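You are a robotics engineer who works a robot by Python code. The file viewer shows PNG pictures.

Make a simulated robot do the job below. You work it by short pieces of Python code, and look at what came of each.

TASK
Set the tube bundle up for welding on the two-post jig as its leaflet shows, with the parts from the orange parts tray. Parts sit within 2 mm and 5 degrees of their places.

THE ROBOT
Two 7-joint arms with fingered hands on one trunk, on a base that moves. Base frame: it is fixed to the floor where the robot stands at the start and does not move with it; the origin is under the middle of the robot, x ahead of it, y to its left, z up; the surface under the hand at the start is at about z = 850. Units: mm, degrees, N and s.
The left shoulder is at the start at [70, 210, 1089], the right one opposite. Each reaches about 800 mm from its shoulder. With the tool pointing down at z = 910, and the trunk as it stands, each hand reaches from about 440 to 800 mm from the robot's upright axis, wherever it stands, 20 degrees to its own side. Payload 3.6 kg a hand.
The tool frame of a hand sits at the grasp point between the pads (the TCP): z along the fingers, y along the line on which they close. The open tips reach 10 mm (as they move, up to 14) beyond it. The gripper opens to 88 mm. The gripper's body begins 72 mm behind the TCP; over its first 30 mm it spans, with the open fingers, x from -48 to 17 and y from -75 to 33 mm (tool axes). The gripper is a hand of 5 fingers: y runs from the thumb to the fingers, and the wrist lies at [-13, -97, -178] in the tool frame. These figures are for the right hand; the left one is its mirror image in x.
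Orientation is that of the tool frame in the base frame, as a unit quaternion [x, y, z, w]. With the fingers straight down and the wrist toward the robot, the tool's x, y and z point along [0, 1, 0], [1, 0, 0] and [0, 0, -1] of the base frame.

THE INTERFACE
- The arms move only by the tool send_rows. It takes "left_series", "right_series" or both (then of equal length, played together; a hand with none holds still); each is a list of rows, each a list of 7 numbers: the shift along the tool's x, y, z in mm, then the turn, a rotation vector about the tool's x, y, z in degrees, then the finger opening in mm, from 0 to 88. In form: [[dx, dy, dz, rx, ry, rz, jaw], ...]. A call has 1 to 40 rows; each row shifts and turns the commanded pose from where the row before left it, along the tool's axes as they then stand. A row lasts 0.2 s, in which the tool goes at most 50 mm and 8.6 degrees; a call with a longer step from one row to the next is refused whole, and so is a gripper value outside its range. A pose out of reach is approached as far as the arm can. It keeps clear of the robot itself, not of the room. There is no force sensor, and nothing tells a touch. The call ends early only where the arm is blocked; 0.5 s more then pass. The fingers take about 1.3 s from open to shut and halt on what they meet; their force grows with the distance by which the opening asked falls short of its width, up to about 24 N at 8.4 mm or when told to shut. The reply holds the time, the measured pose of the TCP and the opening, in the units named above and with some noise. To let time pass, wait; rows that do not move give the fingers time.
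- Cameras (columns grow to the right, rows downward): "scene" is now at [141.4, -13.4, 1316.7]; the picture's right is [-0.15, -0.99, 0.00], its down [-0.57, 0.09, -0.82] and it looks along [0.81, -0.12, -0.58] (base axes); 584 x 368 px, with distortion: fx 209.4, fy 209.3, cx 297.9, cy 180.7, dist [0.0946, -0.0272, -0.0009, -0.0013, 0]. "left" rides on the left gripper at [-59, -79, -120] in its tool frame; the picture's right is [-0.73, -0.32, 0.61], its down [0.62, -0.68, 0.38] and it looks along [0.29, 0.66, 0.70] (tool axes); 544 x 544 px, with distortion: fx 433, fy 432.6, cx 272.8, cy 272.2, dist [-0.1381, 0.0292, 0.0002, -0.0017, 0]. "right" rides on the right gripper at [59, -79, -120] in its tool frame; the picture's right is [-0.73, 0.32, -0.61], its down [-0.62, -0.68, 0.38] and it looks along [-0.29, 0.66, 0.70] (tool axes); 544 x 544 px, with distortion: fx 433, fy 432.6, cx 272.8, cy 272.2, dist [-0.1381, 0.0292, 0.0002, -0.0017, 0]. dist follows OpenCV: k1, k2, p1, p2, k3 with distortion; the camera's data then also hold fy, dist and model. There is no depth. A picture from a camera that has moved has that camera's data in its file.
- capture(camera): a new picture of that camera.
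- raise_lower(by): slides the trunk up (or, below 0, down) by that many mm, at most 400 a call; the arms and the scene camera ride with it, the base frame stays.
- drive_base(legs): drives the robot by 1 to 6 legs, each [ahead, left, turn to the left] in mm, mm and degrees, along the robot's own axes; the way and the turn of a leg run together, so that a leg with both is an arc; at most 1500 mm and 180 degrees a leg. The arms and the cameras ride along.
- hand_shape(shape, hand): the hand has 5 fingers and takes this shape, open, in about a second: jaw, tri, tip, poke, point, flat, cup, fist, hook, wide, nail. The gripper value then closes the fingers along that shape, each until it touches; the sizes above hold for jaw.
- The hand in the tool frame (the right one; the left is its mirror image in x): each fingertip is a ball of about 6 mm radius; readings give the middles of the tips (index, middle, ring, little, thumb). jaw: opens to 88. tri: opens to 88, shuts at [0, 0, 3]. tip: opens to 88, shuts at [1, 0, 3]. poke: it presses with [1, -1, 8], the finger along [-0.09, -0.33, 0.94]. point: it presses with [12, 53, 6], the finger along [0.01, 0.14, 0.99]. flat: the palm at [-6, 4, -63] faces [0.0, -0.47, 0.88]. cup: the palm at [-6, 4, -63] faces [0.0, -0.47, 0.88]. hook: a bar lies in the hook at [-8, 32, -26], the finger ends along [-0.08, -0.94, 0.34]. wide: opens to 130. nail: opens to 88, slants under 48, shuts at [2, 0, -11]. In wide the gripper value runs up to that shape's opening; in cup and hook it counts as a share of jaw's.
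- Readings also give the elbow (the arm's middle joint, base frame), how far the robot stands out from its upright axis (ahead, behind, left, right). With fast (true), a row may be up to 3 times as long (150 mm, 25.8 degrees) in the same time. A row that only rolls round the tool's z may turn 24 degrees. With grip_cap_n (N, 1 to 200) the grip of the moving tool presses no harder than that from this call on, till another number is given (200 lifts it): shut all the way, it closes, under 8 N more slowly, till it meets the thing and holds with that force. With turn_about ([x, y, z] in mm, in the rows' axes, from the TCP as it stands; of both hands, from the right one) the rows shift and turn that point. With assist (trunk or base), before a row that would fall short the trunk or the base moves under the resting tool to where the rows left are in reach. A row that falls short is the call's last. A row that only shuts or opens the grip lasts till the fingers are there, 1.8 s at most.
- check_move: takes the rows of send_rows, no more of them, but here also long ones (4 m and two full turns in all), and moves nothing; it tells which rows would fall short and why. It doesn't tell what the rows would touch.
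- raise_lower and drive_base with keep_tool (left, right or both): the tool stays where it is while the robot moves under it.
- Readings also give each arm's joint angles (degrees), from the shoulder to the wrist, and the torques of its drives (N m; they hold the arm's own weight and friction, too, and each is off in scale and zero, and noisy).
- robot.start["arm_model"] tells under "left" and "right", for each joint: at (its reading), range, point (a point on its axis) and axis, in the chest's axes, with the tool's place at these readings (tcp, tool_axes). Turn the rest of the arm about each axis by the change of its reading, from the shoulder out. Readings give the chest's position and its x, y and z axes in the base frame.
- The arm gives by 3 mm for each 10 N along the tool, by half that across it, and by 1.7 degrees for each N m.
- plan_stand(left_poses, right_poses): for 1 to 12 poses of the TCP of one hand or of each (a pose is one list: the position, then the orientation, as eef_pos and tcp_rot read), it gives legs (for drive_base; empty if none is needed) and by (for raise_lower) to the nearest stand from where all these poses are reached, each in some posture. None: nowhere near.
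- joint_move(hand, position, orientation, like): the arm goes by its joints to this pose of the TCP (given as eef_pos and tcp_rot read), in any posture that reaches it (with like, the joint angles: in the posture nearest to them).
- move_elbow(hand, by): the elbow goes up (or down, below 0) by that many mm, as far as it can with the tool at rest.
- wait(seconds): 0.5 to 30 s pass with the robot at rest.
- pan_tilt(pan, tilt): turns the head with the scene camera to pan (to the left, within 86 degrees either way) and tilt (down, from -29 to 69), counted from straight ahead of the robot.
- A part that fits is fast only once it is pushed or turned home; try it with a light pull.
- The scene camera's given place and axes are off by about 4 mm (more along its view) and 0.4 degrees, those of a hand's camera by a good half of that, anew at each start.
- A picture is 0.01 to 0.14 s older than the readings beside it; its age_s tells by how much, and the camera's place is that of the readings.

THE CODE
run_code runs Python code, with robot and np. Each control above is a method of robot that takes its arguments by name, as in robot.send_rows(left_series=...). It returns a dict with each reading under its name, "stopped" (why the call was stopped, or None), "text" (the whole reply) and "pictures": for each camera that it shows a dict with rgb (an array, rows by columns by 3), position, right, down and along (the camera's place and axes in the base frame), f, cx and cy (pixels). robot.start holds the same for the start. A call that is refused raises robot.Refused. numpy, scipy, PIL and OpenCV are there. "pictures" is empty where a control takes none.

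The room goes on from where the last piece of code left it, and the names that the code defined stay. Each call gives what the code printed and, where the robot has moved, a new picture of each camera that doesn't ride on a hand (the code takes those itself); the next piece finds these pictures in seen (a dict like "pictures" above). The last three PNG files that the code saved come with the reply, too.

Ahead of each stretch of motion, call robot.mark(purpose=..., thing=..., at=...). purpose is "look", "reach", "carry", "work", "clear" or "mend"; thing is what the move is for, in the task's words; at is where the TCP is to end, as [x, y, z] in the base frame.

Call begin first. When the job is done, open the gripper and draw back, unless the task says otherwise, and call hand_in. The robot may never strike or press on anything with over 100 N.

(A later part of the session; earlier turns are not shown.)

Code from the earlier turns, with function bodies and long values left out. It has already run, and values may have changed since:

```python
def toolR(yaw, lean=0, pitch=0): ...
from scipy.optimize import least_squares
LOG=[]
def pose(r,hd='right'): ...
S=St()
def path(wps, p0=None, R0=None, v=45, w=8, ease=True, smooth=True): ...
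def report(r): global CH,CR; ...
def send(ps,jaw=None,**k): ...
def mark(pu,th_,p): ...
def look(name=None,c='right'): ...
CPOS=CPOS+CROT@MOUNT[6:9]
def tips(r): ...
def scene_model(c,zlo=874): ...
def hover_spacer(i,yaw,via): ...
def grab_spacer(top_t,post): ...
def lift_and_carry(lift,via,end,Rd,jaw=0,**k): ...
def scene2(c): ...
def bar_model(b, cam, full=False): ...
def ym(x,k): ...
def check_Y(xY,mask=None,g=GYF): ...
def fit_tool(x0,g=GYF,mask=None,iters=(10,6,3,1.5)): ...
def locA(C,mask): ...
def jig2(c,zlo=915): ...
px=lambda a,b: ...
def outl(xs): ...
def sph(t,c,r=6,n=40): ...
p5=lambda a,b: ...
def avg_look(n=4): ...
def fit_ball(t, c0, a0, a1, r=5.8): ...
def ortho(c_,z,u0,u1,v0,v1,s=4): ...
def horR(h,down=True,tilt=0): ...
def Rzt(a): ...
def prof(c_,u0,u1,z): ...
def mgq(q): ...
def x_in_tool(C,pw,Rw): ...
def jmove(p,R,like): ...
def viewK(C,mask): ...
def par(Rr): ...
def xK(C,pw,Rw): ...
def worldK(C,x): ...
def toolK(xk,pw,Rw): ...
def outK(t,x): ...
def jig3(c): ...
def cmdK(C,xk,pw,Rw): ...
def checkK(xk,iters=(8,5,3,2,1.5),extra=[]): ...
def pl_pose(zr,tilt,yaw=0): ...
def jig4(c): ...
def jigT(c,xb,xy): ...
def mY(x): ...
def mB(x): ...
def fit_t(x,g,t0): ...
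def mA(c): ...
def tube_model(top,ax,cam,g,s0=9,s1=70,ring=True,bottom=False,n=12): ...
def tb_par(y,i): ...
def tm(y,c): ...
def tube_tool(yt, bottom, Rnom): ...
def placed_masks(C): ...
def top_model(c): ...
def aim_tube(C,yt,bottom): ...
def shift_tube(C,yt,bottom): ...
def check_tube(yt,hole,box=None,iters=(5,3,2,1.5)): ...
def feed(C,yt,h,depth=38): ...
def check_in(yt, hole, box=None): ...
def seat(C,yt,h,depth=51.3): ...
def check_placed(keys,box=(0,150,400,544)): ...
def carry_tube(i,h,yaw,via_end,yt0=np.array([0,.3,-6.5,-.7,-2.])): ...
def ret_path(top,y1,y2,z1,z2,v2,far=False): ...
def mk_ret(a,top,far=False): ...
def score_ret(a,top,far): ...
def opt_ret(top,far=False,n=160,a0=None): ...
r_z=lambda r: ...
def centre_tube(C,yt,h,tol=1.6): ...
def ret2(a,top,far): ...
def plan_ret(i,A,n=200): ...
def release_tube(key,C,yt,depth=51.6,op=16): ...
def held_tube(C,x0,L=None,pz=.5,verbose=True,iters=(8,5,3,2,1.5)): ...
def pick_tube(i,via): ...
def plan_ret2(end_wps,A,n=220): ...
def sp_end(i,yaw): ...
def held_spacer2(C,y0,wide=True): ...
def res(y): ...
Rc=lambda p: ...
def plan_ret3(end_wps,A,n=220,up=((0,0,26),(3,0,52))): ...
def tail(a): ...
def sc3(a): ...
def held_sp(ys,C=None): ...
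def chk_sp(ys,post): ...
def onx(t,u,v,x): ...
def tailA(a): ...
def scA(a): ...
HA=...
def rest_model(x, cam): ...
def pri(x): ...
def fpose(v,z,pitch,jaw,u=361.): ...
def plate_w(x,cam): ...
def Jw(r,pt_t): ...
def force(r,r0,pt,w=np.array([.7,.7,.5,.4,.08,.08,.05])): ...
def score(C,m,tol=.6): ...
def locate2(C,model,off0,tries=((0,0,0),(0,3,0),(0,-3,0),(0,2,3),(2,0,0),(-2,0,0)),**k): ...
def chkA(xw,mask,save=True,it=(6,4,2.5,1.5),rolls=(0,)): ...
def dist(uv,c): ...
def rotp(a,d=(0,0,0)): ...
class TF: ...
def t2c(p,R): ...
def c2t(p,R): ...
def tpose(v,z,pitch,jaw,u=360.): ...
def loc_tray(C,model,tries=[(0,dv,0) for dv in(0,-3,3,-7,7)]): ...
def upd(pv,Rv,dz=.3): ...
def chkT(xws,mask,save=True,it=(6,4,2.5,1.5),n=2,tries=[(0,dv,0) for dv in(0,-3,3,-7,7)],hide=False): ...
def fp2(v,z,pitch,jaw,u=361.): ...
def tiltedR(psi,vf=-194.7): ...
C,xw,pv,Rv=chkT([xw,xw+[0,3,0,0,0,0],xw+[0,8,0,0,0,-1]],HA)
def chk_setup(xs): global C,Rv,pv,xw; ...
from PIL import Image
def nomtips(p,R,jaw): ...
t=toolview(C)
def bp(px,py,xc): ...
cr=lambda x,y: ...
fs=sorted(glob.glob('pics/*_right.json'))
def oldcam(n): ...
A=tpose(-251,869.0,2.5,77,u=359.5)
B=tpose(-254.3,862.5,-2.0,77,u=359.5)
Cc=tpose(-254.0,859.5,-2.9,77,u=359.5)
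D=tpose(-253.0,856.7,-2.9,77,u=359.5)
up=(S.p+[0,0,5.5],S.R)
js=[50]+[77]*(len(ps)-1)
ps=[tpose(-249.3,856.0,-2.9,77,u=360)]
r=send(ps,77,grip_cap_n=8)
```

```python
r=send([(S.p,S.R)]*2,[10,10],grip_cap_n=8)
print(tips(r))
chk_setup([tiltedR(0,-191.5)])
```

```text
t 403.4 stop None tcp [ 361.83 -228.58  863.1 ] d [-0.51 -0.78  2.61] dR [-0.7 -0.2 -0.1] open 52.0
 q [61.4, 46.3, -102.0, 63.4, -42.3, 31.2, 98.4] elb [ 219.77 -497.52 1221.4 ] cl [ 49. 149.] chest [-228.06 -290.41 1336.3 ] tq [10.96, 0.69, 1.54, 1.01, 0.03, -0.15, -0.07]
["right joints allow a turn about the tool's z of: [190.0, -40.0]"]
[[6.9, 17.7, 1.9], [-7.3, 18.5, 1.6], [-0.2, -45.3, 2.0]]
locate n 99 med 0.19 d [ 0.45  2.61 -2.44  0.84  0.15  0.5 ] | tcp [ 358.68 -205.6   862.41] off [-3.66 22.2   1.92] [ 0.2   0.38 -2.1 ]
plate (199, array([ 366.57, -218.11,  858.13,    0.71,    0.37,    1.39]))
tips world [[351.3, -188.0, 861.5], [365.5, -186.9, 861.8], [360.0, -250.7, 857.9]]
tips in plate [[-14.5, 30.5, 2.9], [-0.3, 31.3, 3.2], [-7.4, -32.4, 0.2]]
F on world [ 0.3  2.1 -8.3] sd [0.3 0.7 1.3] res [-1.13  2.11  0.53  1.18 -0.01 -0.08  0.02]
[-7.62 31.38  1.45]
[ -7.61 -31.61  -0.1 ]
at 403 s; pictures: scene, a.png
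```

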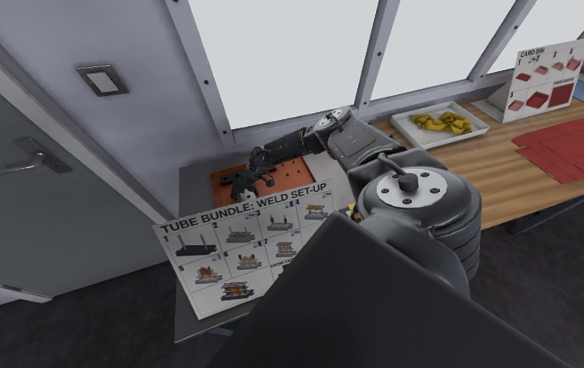

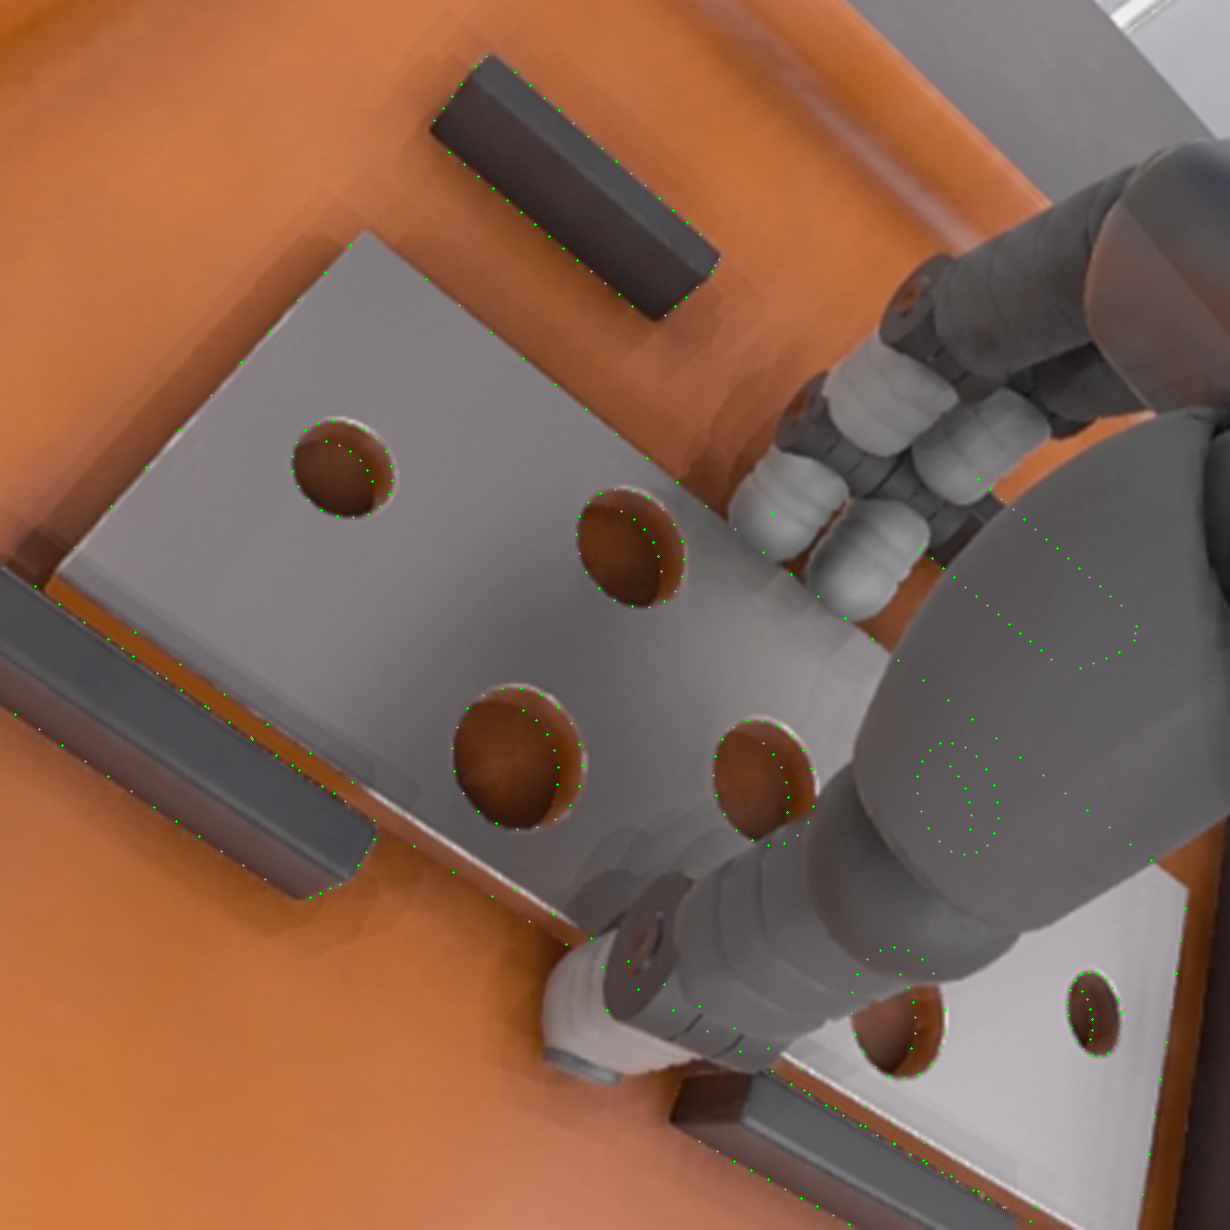

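```python
p1=tpose(-248.3,854.6,-2.6,77,u=360);p2=tpose(-247.5,853.5,-2.3,77,u=360)
r=send([p1,p2,p2],[10]*3,grip_cap_n=12)
print(tips(r))
chk_setup([tiltedR(0,-191.3)])
```

```text
t 404.2 stop None tcp [ 362.54 -227.74  862.3 ] d [ 0.28 -1.78  4.78] dR [-0.6 -0.1 -0.2] open 49.8
 q [61.7, 45.8, -102.6, 63.1, -42.6, 31.0, 99.2] elb [ 219.72 -494.33 1217.2 ] cl [ 47. 147.] chest [-230.65 -291.76 1334.8 ] tq [8.62, -0.34, 1.15, 1.61, -0.09, -0.16, -0.12]
["right joints allow a turn about the tool's z of: [190.0, -40.0]"]
[[7.6, 16.2, 2.8], [-6.8, 15.7, 2.6], [-0.6, -46.2, 1.6]]
locate n 94 med 0.15 d [ 1.85  1.35 -4.48  0.72  0.15  0.34] | tcp [ 358.58 -204.11  862.13] off [-3.69 21.84  4.62] [ 0.17  0.3  -2.29]
plate (203, array([ 366.55, -217.85,  858.43,    0.49,    0.3 ,    1.48]))
tips world [[350.6, -188.0, 860.1], [365.0, -188.2, 860.2], [360.1, -250.2, 858.5]]
tips in plate [[-15.2, 30.3, 1.3], [-0.8, 29.7, 1.5], [-7.2, -32.1, 0.3]]
F on world [  0.2   3.6 -13.5] sd [0.3 0.7 1.3] res [-1.44  2.17  1.15  1.49 -0.06 -0.05 -0.01]
[-7.54 32.58  0.78]
[ -7.84 -30.42  -0.3 ]
at 404 s; pictures: scene, a.png
```

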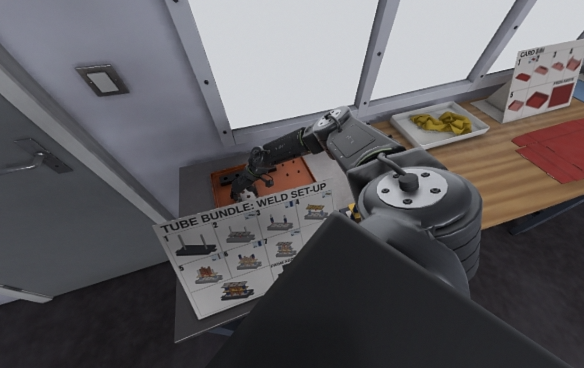

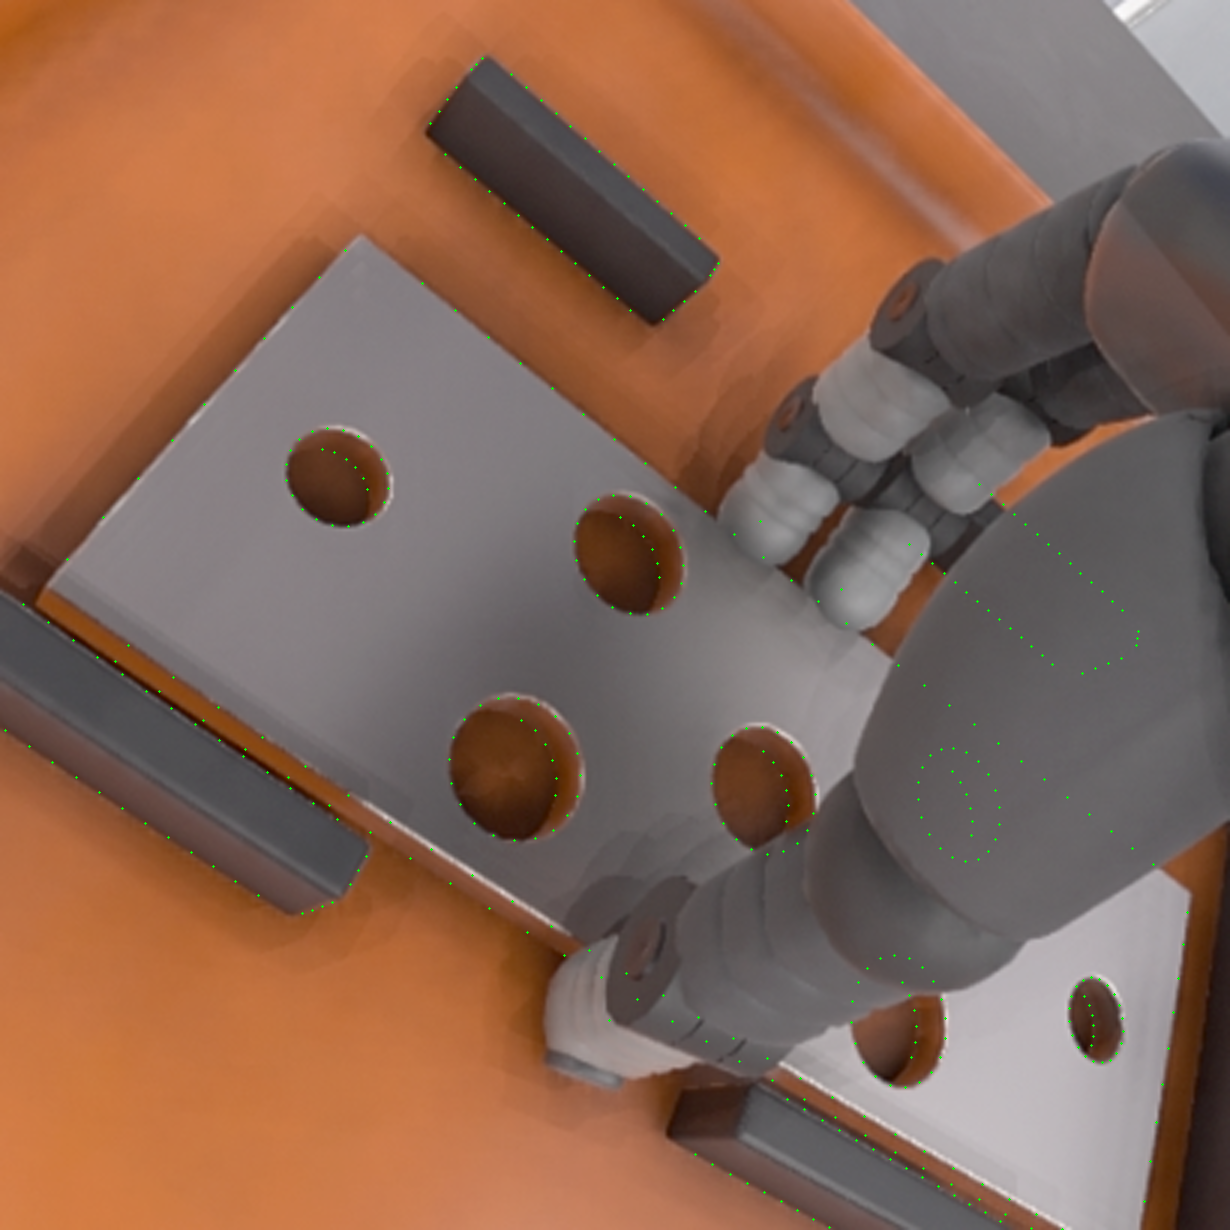

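```python
offN=pv-S.p; piv=np.array([360,-190.8,853.3])-offN; ax_=S.R[:,0].copy(); P0,R0_=S.p.copy(),S.R.copy()
seq=[(0,1.2),(0,2.0),(0.3,2.2),(1.2,2.3),(2.5,2.4),(3.8,2.45),(5,2.5)]
r=send([rotp(a,np.array([0,0,dz])) for a,dz in seq],[10]*len(seq),grip_cap_n=12)
print(tips(r))
chk_setup([tiltedR(0,-190.8),tiltedR(2.5,-190.8),tiltedR(5,-190.8)])
```

```text
t 406.2 stop None tcp [ 361.46 -224.07  863.8 ] d [-0.76  1.07  2.67] dR [-0.2 -0.2  0. ] open 47.4
 q [66.9, 44.3, -109.6, 64.7, -47.4, 29.7, 107.7] elb [ 225.72 -485.39 1233.5 ] cl [ 61. 143.] chest [-228.94 -289.28 1335.9 ] tq [9.31, 0.64, 0.98, 0.42, -0.1, 0.12, -0.04]
["right joints allow a turn about the tool's z of: [20.0, -40.0]"]
[[7.1, 14.6, 3.3], [-7.0, 15.4, 0.6], [-0.5, -38.1, 2.7]]
locate n 78 med 0.11 d [ 2.14 -0.67 -4.78 -0.18 -0.27 -0.18] | tcp [ 358.18 -200.93  865.94] off [-4.04 24.21  4.8 ] [-0.65 -0.18 -2.18]
plate (196, array([ 366.92, -215.55,  859.94,   -0.66,   -0.09,    2.62]))
tips world [[350.8, -186.7, 861.8], [364.8, -185.4, 864.5], [359.6, -239.1, 865.5]]
tips in plate [[-14.8, 29.5, 2.2], [-0.7, 30.1, 4.9], [-8.4, -23.3, 5.3]]
F on world [ -0.3   0.5 -10.5] sd [0.3 0.7 1.4] res [-1.15  1.34  0.99  0.62 -0.05 -0.04  0.03]
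[-7.63 33.25  1.92]
[ -9.06 -29.61   5.98]
at 406 s; pictures: scene, a.png
```

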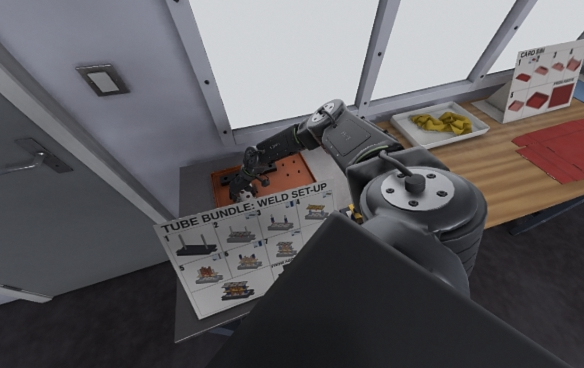

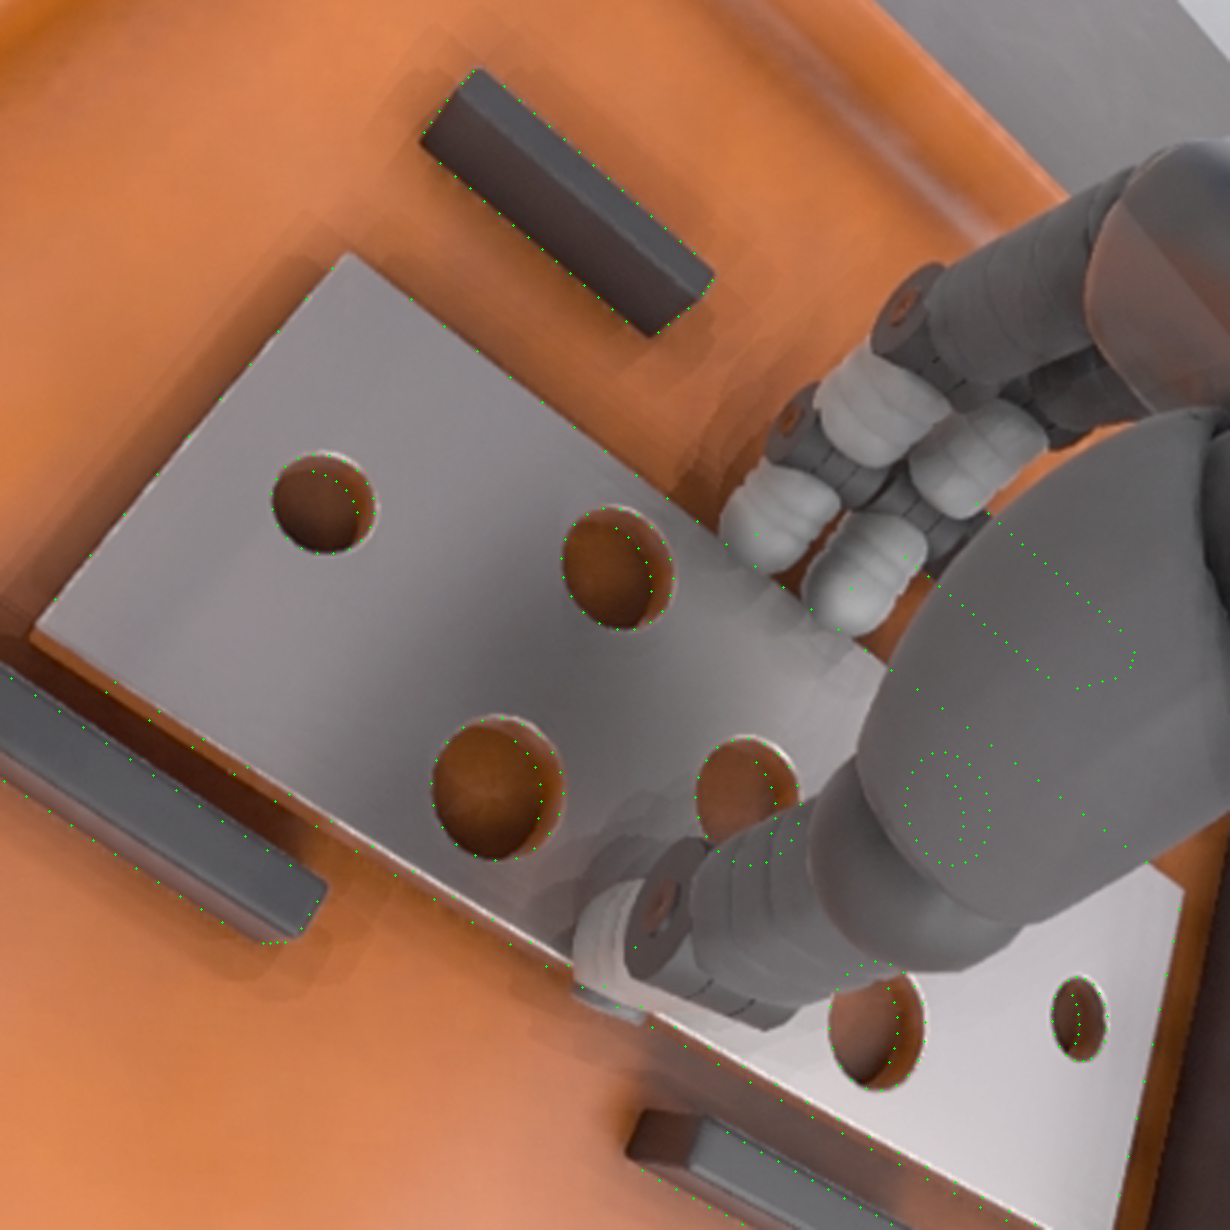

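```python
print([f[5:8] for f in fs if 80<=int(f[5:8])<=104])
ims=[]
for n in ['084','087','088','089','093','096']:
    try:
        c=oldcam(n);ims.append(np.array(Image.fromarray(c.rgb[220:500,160:440]).resize((560,560),Image.LANCZOS)))
    except Exception as e: print(n,'none');ims.append(np.zeros((560,560,3),'u1'))
im=np.vstack([np.hstack(ims[:3]),np.hstack(ims[3:])]);im=(255*(im/255.)**.7).astype('u1')
Image.fromarray(im).save('b.png')
```

```text
['084', '086', '089', '093', '096', '100', '103']
087 none
088 none
at 406 s; pictures: b.png
```

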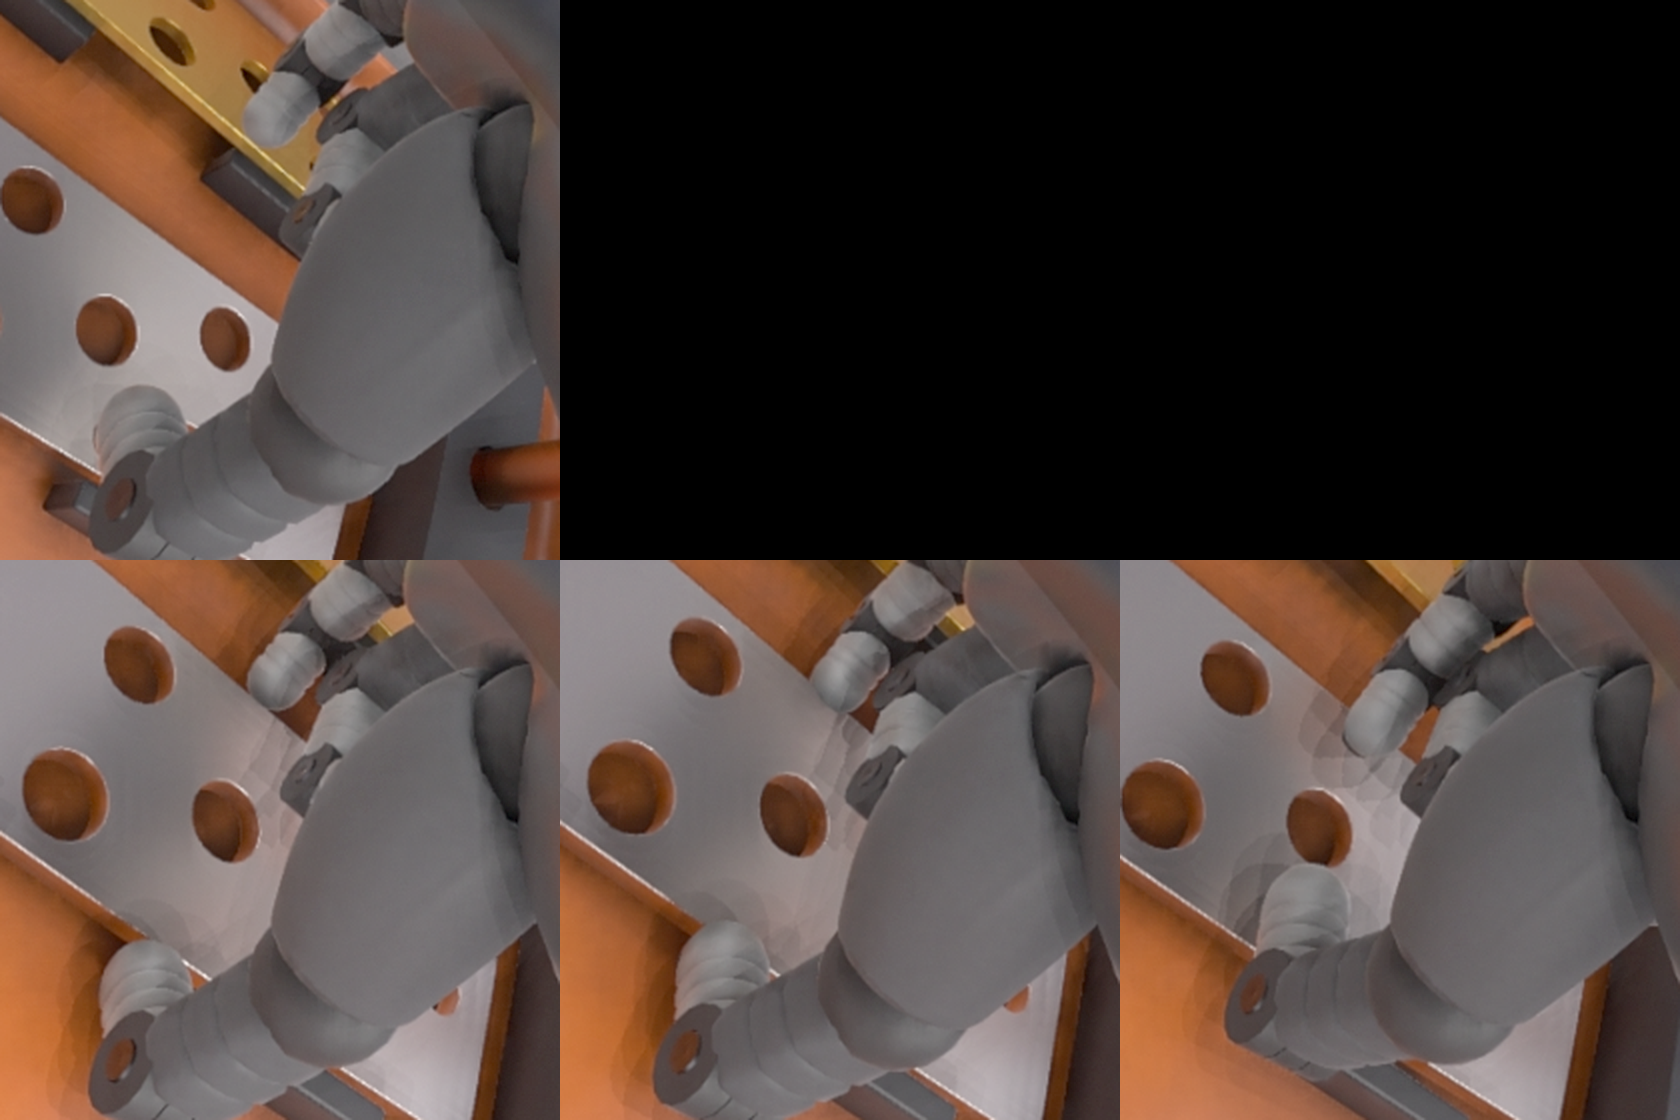

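```python
for nm,pix,tip in [('096',(226.3,436.3),(-20.5,-12.8)),('093',(221.3,465.8),(-30.4,-9.7)),('089',(219.8,469.8),(-33.8,-7.9)),('084',(220,468.5),(-34.9,-6.9))]:
    for xc in (7,8,9):
        q=bp(*pix,xc);print(nm,xc,q.round(1),'alpha',np.degrees(np.arctan2(tip[0]-q[0],tip[1]-q[1])).round(1),'len',np.hypot(*(q-tip)).round(1),end=' | ')
    print()
ims=[]
for n in ['086','093','096','100']:
    c=oldcam(n);ims.append(np.array(Image.fromarray(c.rgb[190:340,240:390]).resize((750,750),Image.BICUBIC)))
im=np.vstack([np.hstack(ims[:2]),np.hstack(ims[2:])]);im=(255*(im/255.)**.6).astype('u1')
Image.fromarray(im).save('b.png')
```

```text
096 7 [-40.2 -18.4] alpha 74.0 len 20.5 | 096 8 [-41.  -20.4] alpha 69.5 len 21.9 | 096 9 [-41.8 -22.5] alpha 65.6 len 23.4 | 
093 7 [-48.9 -22.4] alpha 55.5 len 22.5 | 093 8 [-49.6 -24.4] alpha 52.6 len 24.1 | 093 9 [-50.2 -26.3] alpha 50.0 len 25.8 | 
089 7 [-50.  -22.5] alpha 48.0 len 21.8 | 089 8 [-50.6 -24.4] alpha 45.5 len 23.6 | 089 9 [-51.2 -26.4] alpha 43.3 len 25.4 | 
084 7 [-49.7 -22.3] alpha 43.7 len 21.4 | 084 8 [-50.3 -24.3] alpha 41.5 len 23.2 | 084 9 [-50.9 -26.2] alpha 39.6 len 25.1 |
at 406 s; pictures: b.png
```

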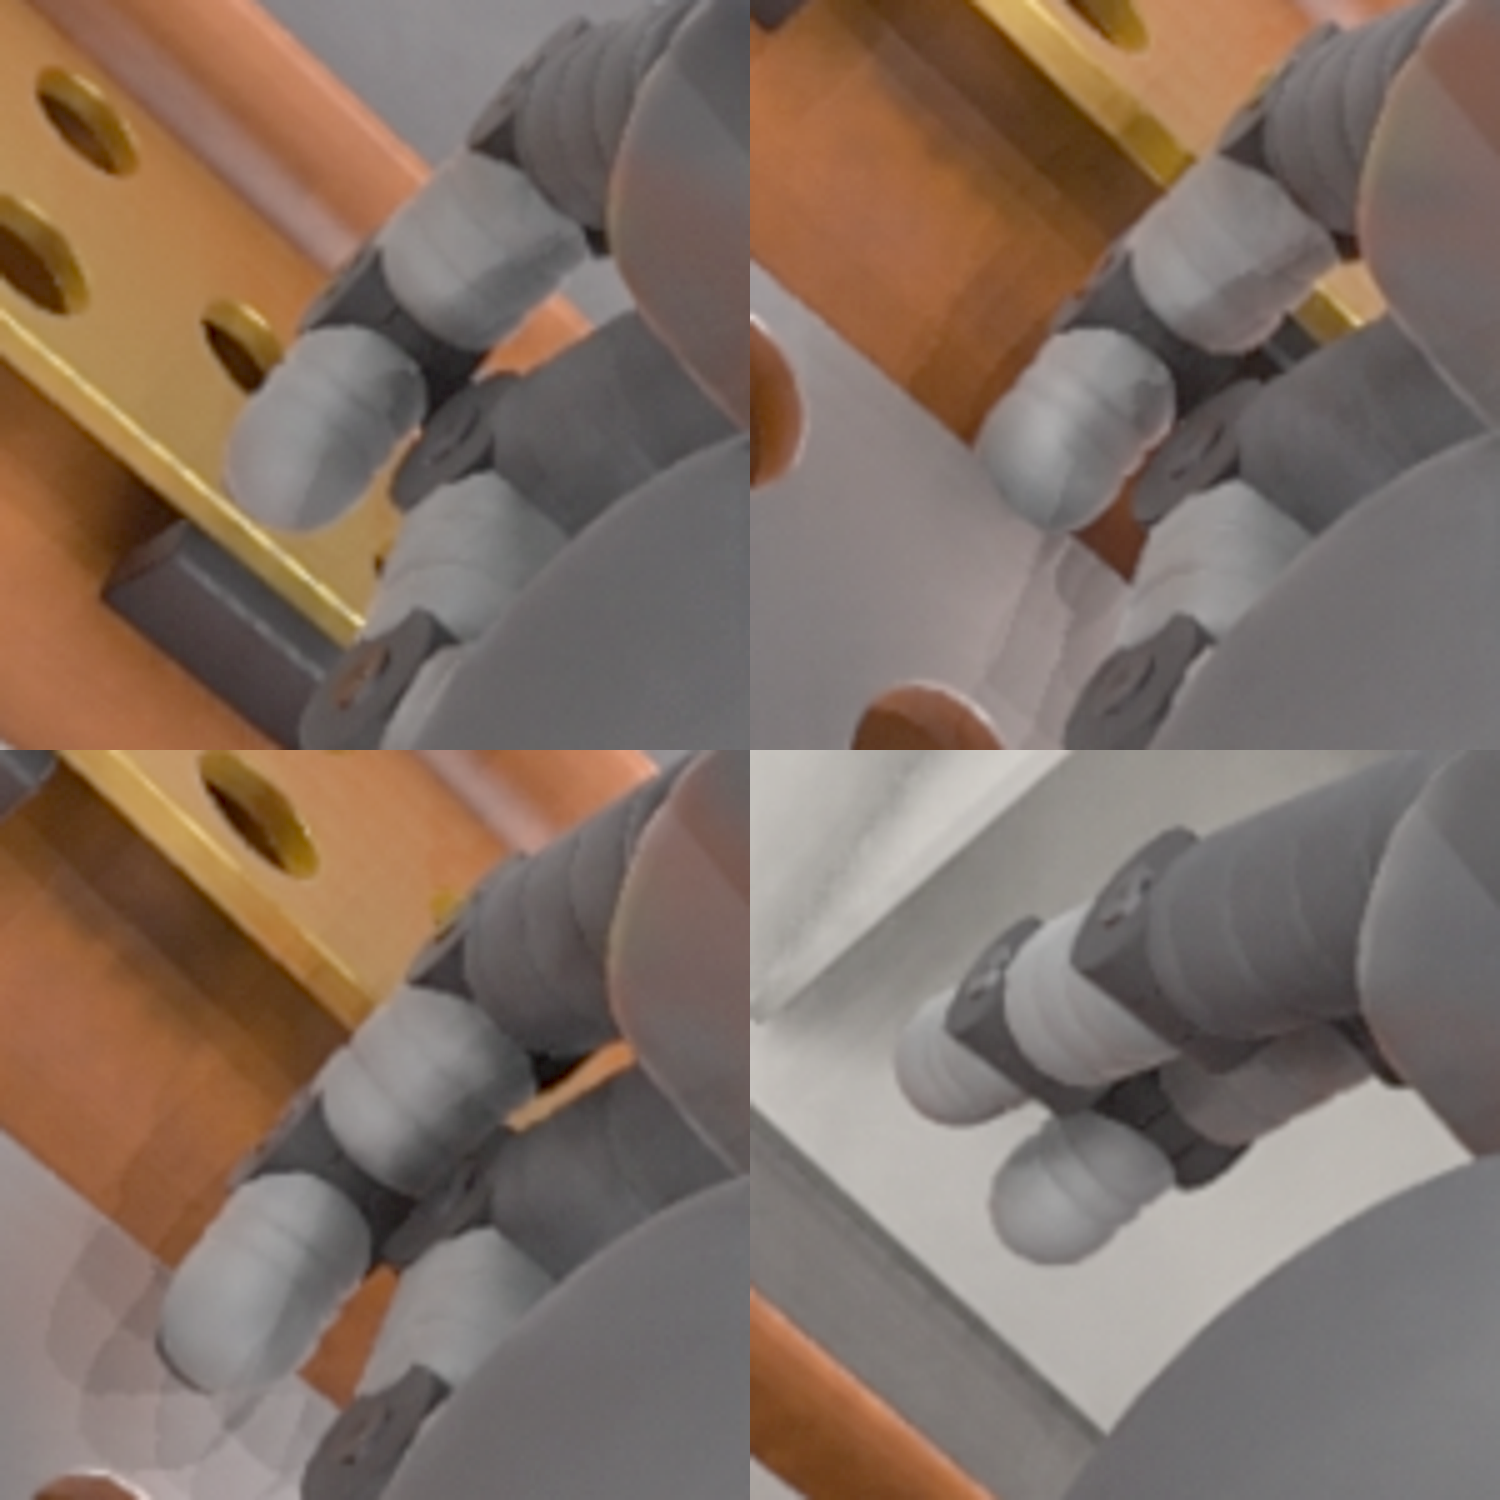

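```python
def show(n,box,s=8):
    c=oldcam(n);a=c.rgb[box[1]:box[3],box[0]:box[2]];a=np.array(Image.fromarray(a).resize((a.shape[1]*s,a.shape[0]*s),Image.BICUBIC))
    return (255*np.clip((a/255.)**.6*1.15,0,1)).astype('u1')
print([f[5:8] for f in fs[-24:]])
Image.fromarray(np.hstack([show('096',(262,230,342,330)),show(fs[-1][5:8],(232,228,312,328))])).save('b.png')
for p_ in ([1.8,16.2,-10.9],[7.1,14.6,3.3]):print(t.proj(np.array([p_])))
print(CPOS)
```

```text
['810', '811', '814', '815', '818', '820', '821', '824', '825', '827', '828', '829', '831', '832', '835', '836', '839', '840', '843', '844', '847', '848', '851', '852']
[[286.49 304.59]]
[[251.75 311.61]]
[  58.35  -81.04 -121.77]
at 406 s; pictures: b.png
```

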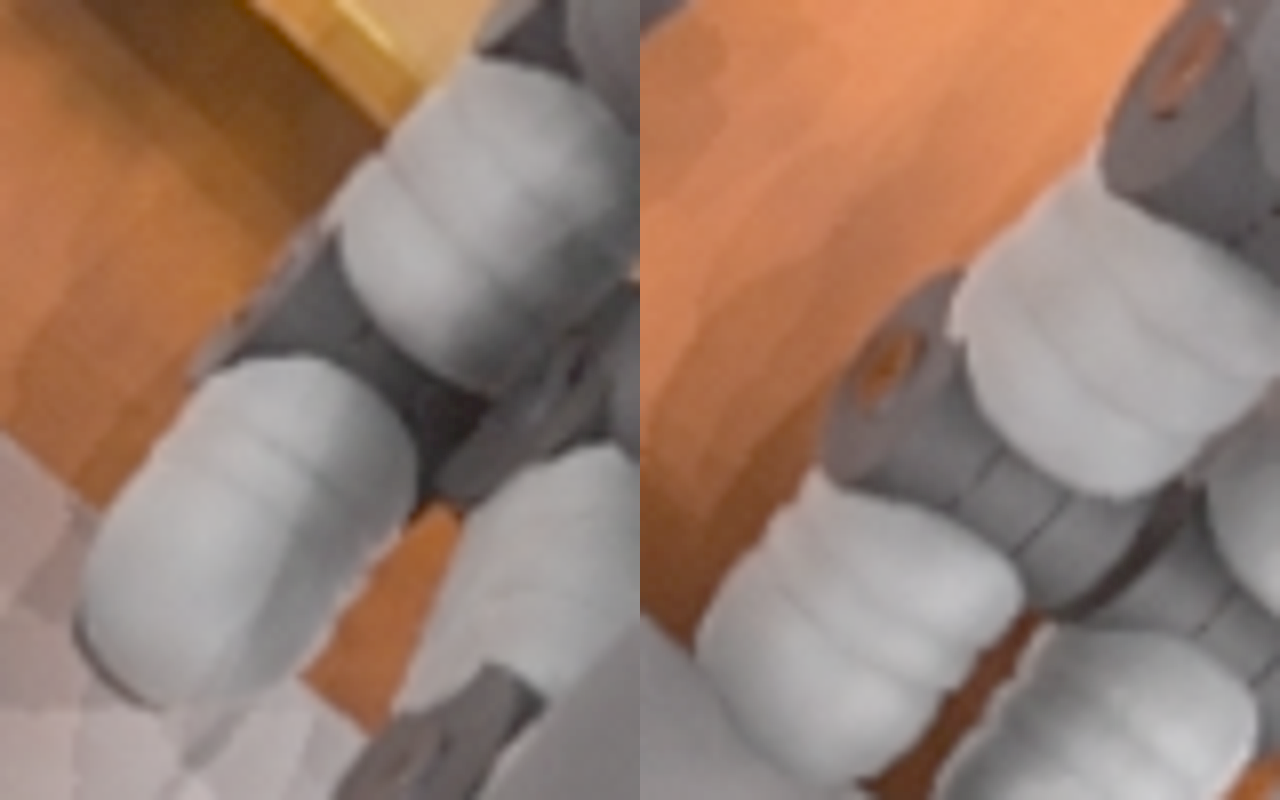

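```python
for nm,pix,tip,xs in [('nail',(294.3,265.8),(16.2,-10.9),(8,9,10,11,12)),('tri',(262.5,273.5),(14.8,3.0),(12.5,13.5,14.5,15.5,16.5))]:
    for xc in xs:
        f=lambda q:t.proj(np.array([[xc,q[0],q[1]]]))[0]-pix
        q=least_squares(f,[25,-10]).x;print(nm,xc,q.round(1),'alpha',np.degrees(np.arctan2(q[0]-tip[0],tip[1]-q[1])).round(1),'len',np.hypot(*(q-tip)).round(1))
# nail sliver
for pix in [(262+80/8,230+635/8),(262+105/8,230+678/8),(262+145/8,230+705/8)]:
    for xc in (4,2,0,-2):
        f=lambda q:t.proj(np.array([[xc,q[0],q[1]]]))[0]-np.array(pix)+.5
        q=least_squares(f,[15,-5]).x;print(xc,(q-[16.2,-10.9]).round(1),end=' ')
    print()
print(LOG[23][2]['right_fingertips'],LOG[19][2]['right_fingertips'],LOG[24][2]['right_fingertips'])
```

```text
nail 8 [ 28.  -16.9] alpha 63.1 len 13.2
nail 9 [ 25.8 -18.9] alpha 50.0 len 12.5
nail 10 [ 23.6 -21. ] alpha 36.3 len 12.6
nail 11 [ 21.5 -23.1] alpha 23.3 len 13.3
nail 12 [ 19.3 -25.2] alpha 12.2 len 14.6
tri 12.5 [27.5 -2.9] alpha 64.9 len 14.0
tri 13.5 [25.1 -5.5] alpha 50.4 len 13.4
tri 14.5 [22.7 -8.1] alpha 35.6 len 13.7
tri 15.5 [ 20.4 -10.7] alpha 22.2 len 14.8
tri 16.5 [ 18.  -13.3] alpha 11.2 len 16.6
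4 [-1.4  5.6] 2 [2.1 9.9] 0 [ 5.6 14.2] -2 [ 9.1 18.4] 
4 [-5.9  1.4] 2 [-2.6  5.5] 0 [0.8 9.6] -2 [ 4.2 13.7] 
4 [-9.5 -3.3] 2 [-6.2  0.6] 0 [-3.   4.6] -2 [0.2 8.6] 
[[1.8, 16.2, -10.9], [-7.0, -3.0, -40.3], [-21.3, -6.0, -47.2], [-30.6, -6.6, -52.2], [0.8, -20.5, -12.8]] [[-0.5, 30.3, -10.9], [-6.8, -3.0, -39.4], [-20.7, -6.4, -46.0], [-30.6, -6.8, -52.5], [0.8, -29.6, -11.3]] [[-0.7, 38.9, -0.1], [-7.0, -3.0, -40.3], [-21.3, -6.0, -47.2], [-30.6, -6.6, -52.2], [0.4, -39.5, -0.7]]
at 406 s; pictures: none, as the robot has not moved
```

```python
TF.pc=S.p.copy();TF.pt=TF.pc+[-3.5,23.2,.3];TF.phi=2.25
def ipose(v,z,pitch,tip,u=361.5):
    R=toolR(91.25,0,pitch);return t2c(np.array([u,v,z])-R@np.array(tip,float),R)
A=ipose(-172,872,1.5,[-.6,44.5,1])
mark('mend','second steel plate',A[0]);print(A[0],S.p)
ps=[(S.p+[0,0,5],S.R)]+path([A],S.p+[0,0,5],S.R,v=7,w=2,ease=False)
r=send(ps,[45]+[70]*(len(ps)-1),grip_cap_n=8)
r=robot.hand_shape(shape='nail',hand='right');report(r);print(r['right_fingertips']);S.jaw=88.
C=look('r.png')
```

```text
[ 365.94 -239.53  873.86] [ 362.22 -225.14  861.13]
t 407.5 stop None tcp [ 365.3  -240.57  873.5 ] d [-0.64 -1.04 -0.36] dR [-0.3 -0.2  0.1] open 72.4
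 q [66.6, 47.7, -108.0, 67.1, -46.6, 30.5, 105.4] elb [ 225.36 -499.12 1235.8 ] cl [ 65. 142.] chest [-227.14 -289.63 1336.7 ] tq [15.0, 2.31, 3.14, 0.92, 0.25, 0.1, 0.01]
["right joints allow a turn about the tool's z of: [30.0, -50.0]"]
t 408.4 stop None tcp [ 365.38 -240.63  873.7 ] d [-0.56 -1.11 -0.16] dR [-0.3 -0.2  0.1] open 81.9
 q [66.6, 47.8, -108.0, 67.1, -46.5, 30.5, 105.4] elb [ 225.36 -499.12 1235.8 ] cl [ 65. 142.] chest [-227.15 -289.49 1336.7 ] tq [14.34, 1.39, 3.16, 0.69, 0.22, 0.04, 0.0]
[[0.6, 49.7, 1.7], [-7.0, -3.6, -38.4], [-20.6, -5.6, -47.1], [-31.2, -7.0, -52.7], [0.2, -49.9, 0.9]]
at 408 s; pictures: scene, r.png
```

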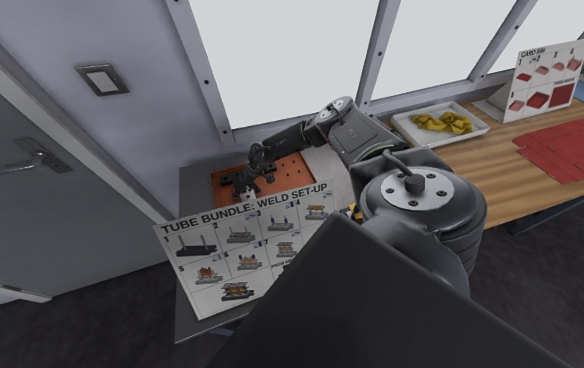

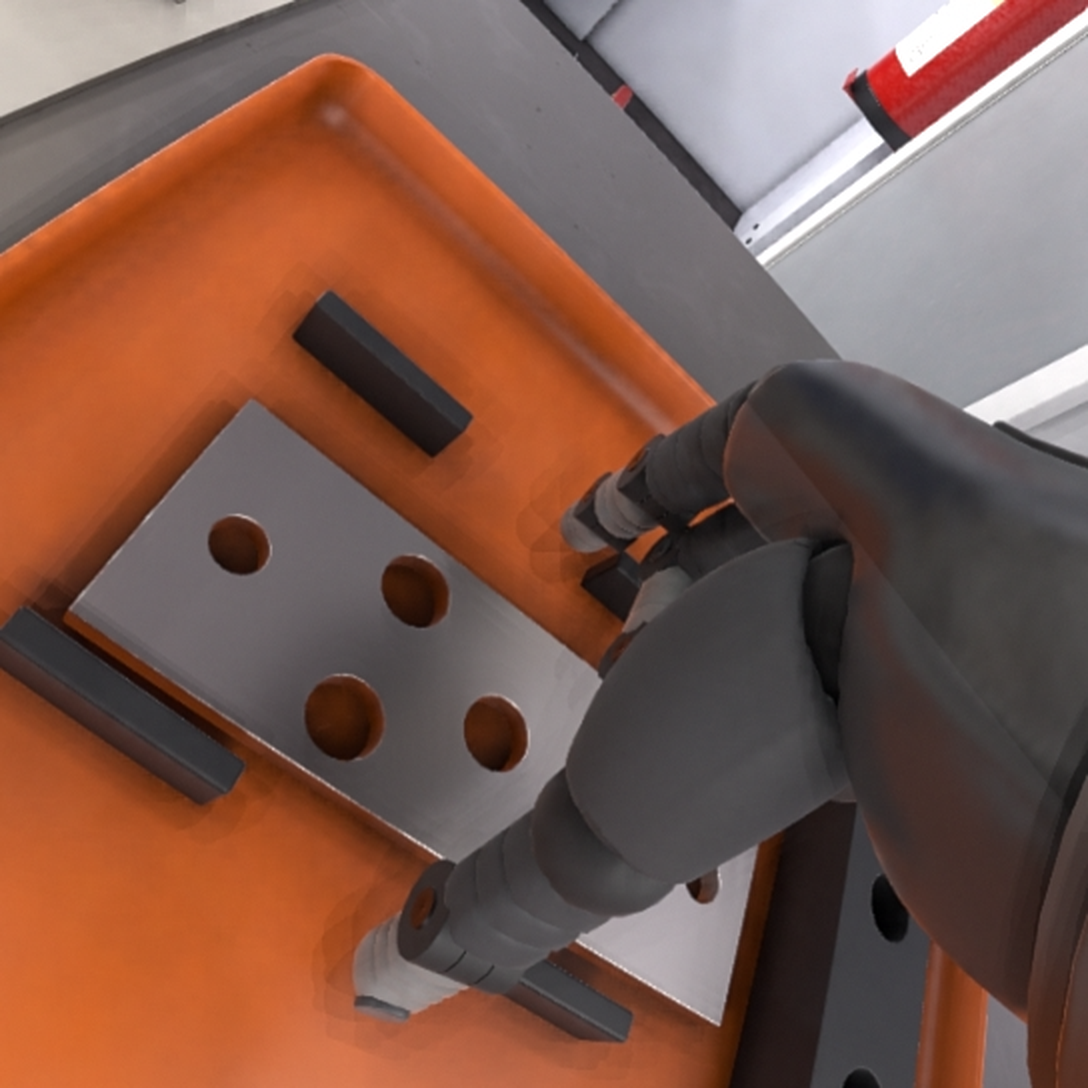

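```python
C,xw,pv,Rv=chkT([tiltedR(0,-188.5),np.array([366.9,-215.5,859.4,0,0,2.6])],HA)
print(pose(S.r)[0]-S.p)
# joint caps of the straight index
for nm,pix,xs in [('dip',(585/2,506/2),(6,7,8,9,10)),('pip',(638/2,463/2),(8,9,10,11,12,13))]:
    for xc in xs:
        f=lambda q:t.proj(np.array([[xc,q[0],q[1]]]))[0]-np.array(pix)+.25
        q=least_squares(f,[45,-10]).x;print(nm,xc,q.round(1),'alpha',np.degrees(np.arctan2(q[0]-49.7,1.7-q[1])).round(1),'len',np.hypot(*(q-[49.7,1.7])).round(1))
```

```text
locate n 103 med 0.18 d [-2.93  2.96 -1.85  0.39  0.31  0.08] | tcp [ 361.11 -216.54  873.37] off [-4.83 22.98 -0.49] [ 0.36 -0.07 -2.19]
plate (187, array([ 366.86, -215.91,  859.43,    0.23,   -0.03,    2.63]))
tips world [[359.4, -166.9, 870.7], [368.1, -219.2, 911.8], [362.0, -266.4, 873.5]]
tips in plate [[-5.2, 49.3, 11.0], [1.1, -3.2, 52.4], [-7.1, -50.2, 14.2]]
[-0.56 -1.11 -0.16]
dip 6 [44.3 -6. ] alpha -35.3 len 9.4
dip 7 [41.9 -8.2] alpha -38.4 len 12.6
dip 8 [ 39.5 -10.4] alpha -40.2 len 15.8
dip 9 [ 37.1 -12.6] alpha -41.4 len 19.1
dip 10 [ 34.7 -14.8] alpha -42.3 len 22.3
pip 8 [ 43.1 -24.5] alpha -14.2 len 27.1
pip 9 [ 40.6 -26.5] alpha -17.9 len 29.6
pip 10 [ 38.1 -28.4] alpha -21.0 len 32.2
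pip 11 [ 35.7 -30.3] alpha -23.7 len 35.0
pip 12 [ 33.2 -32.2] alpha -25.9 len 37.7
pip 13 [ 30.7 -34.2] alpha -27.9 len 40.6
at 411 s; pictures: a.png
```

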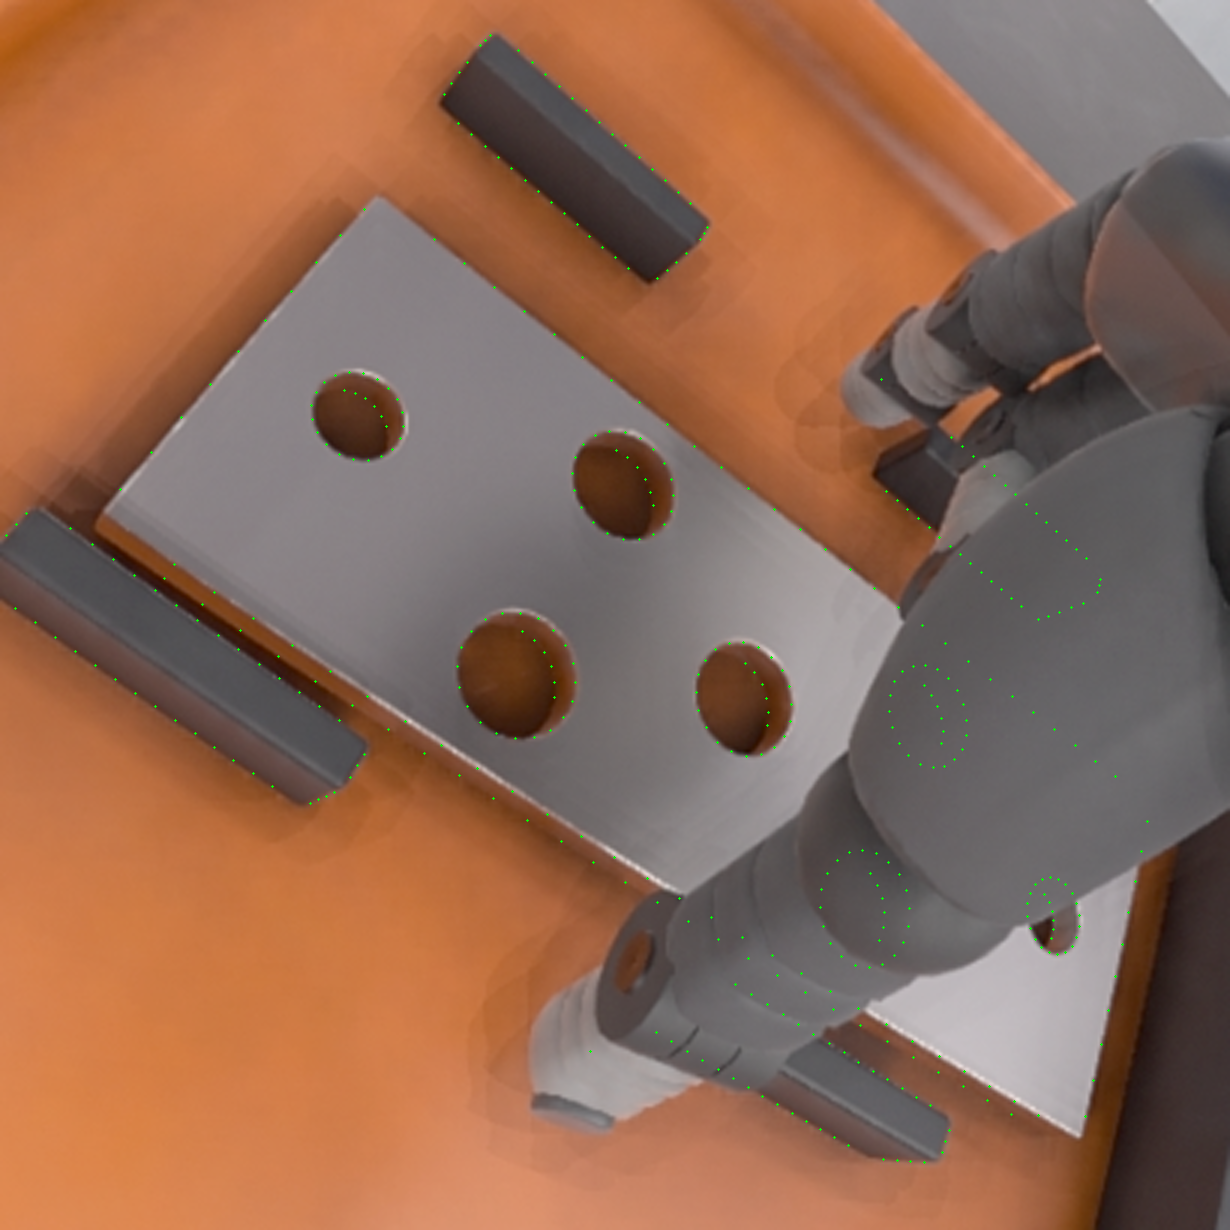

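```python
def show2(rgb,box,s=10):
    a=rgb[box[1]:box[3],box[0]:box[2]];a=np.array(Image.fromarray(a).resize((a.shape[1]*s,a.shape[0]*s),Image.BICUBIC))
    return (255*np.clip((a/255.)**.6*1.1,0,1)).astype('u1')
Cn=avg_look(6)
Image.fromarray(np.hstack([show2(Cn.rgb,(270,210,345,290)),show2(oldcam('100').rgb,(260,200,335,280))])).save('b.png')
print(t.proj(np.array([[0,50,1.5],[-.7,38.9,-.1]])))
```

```text
[[294.95 260.08]
 [290.92 277.17]]
at 413 s; pictures: b.png
```

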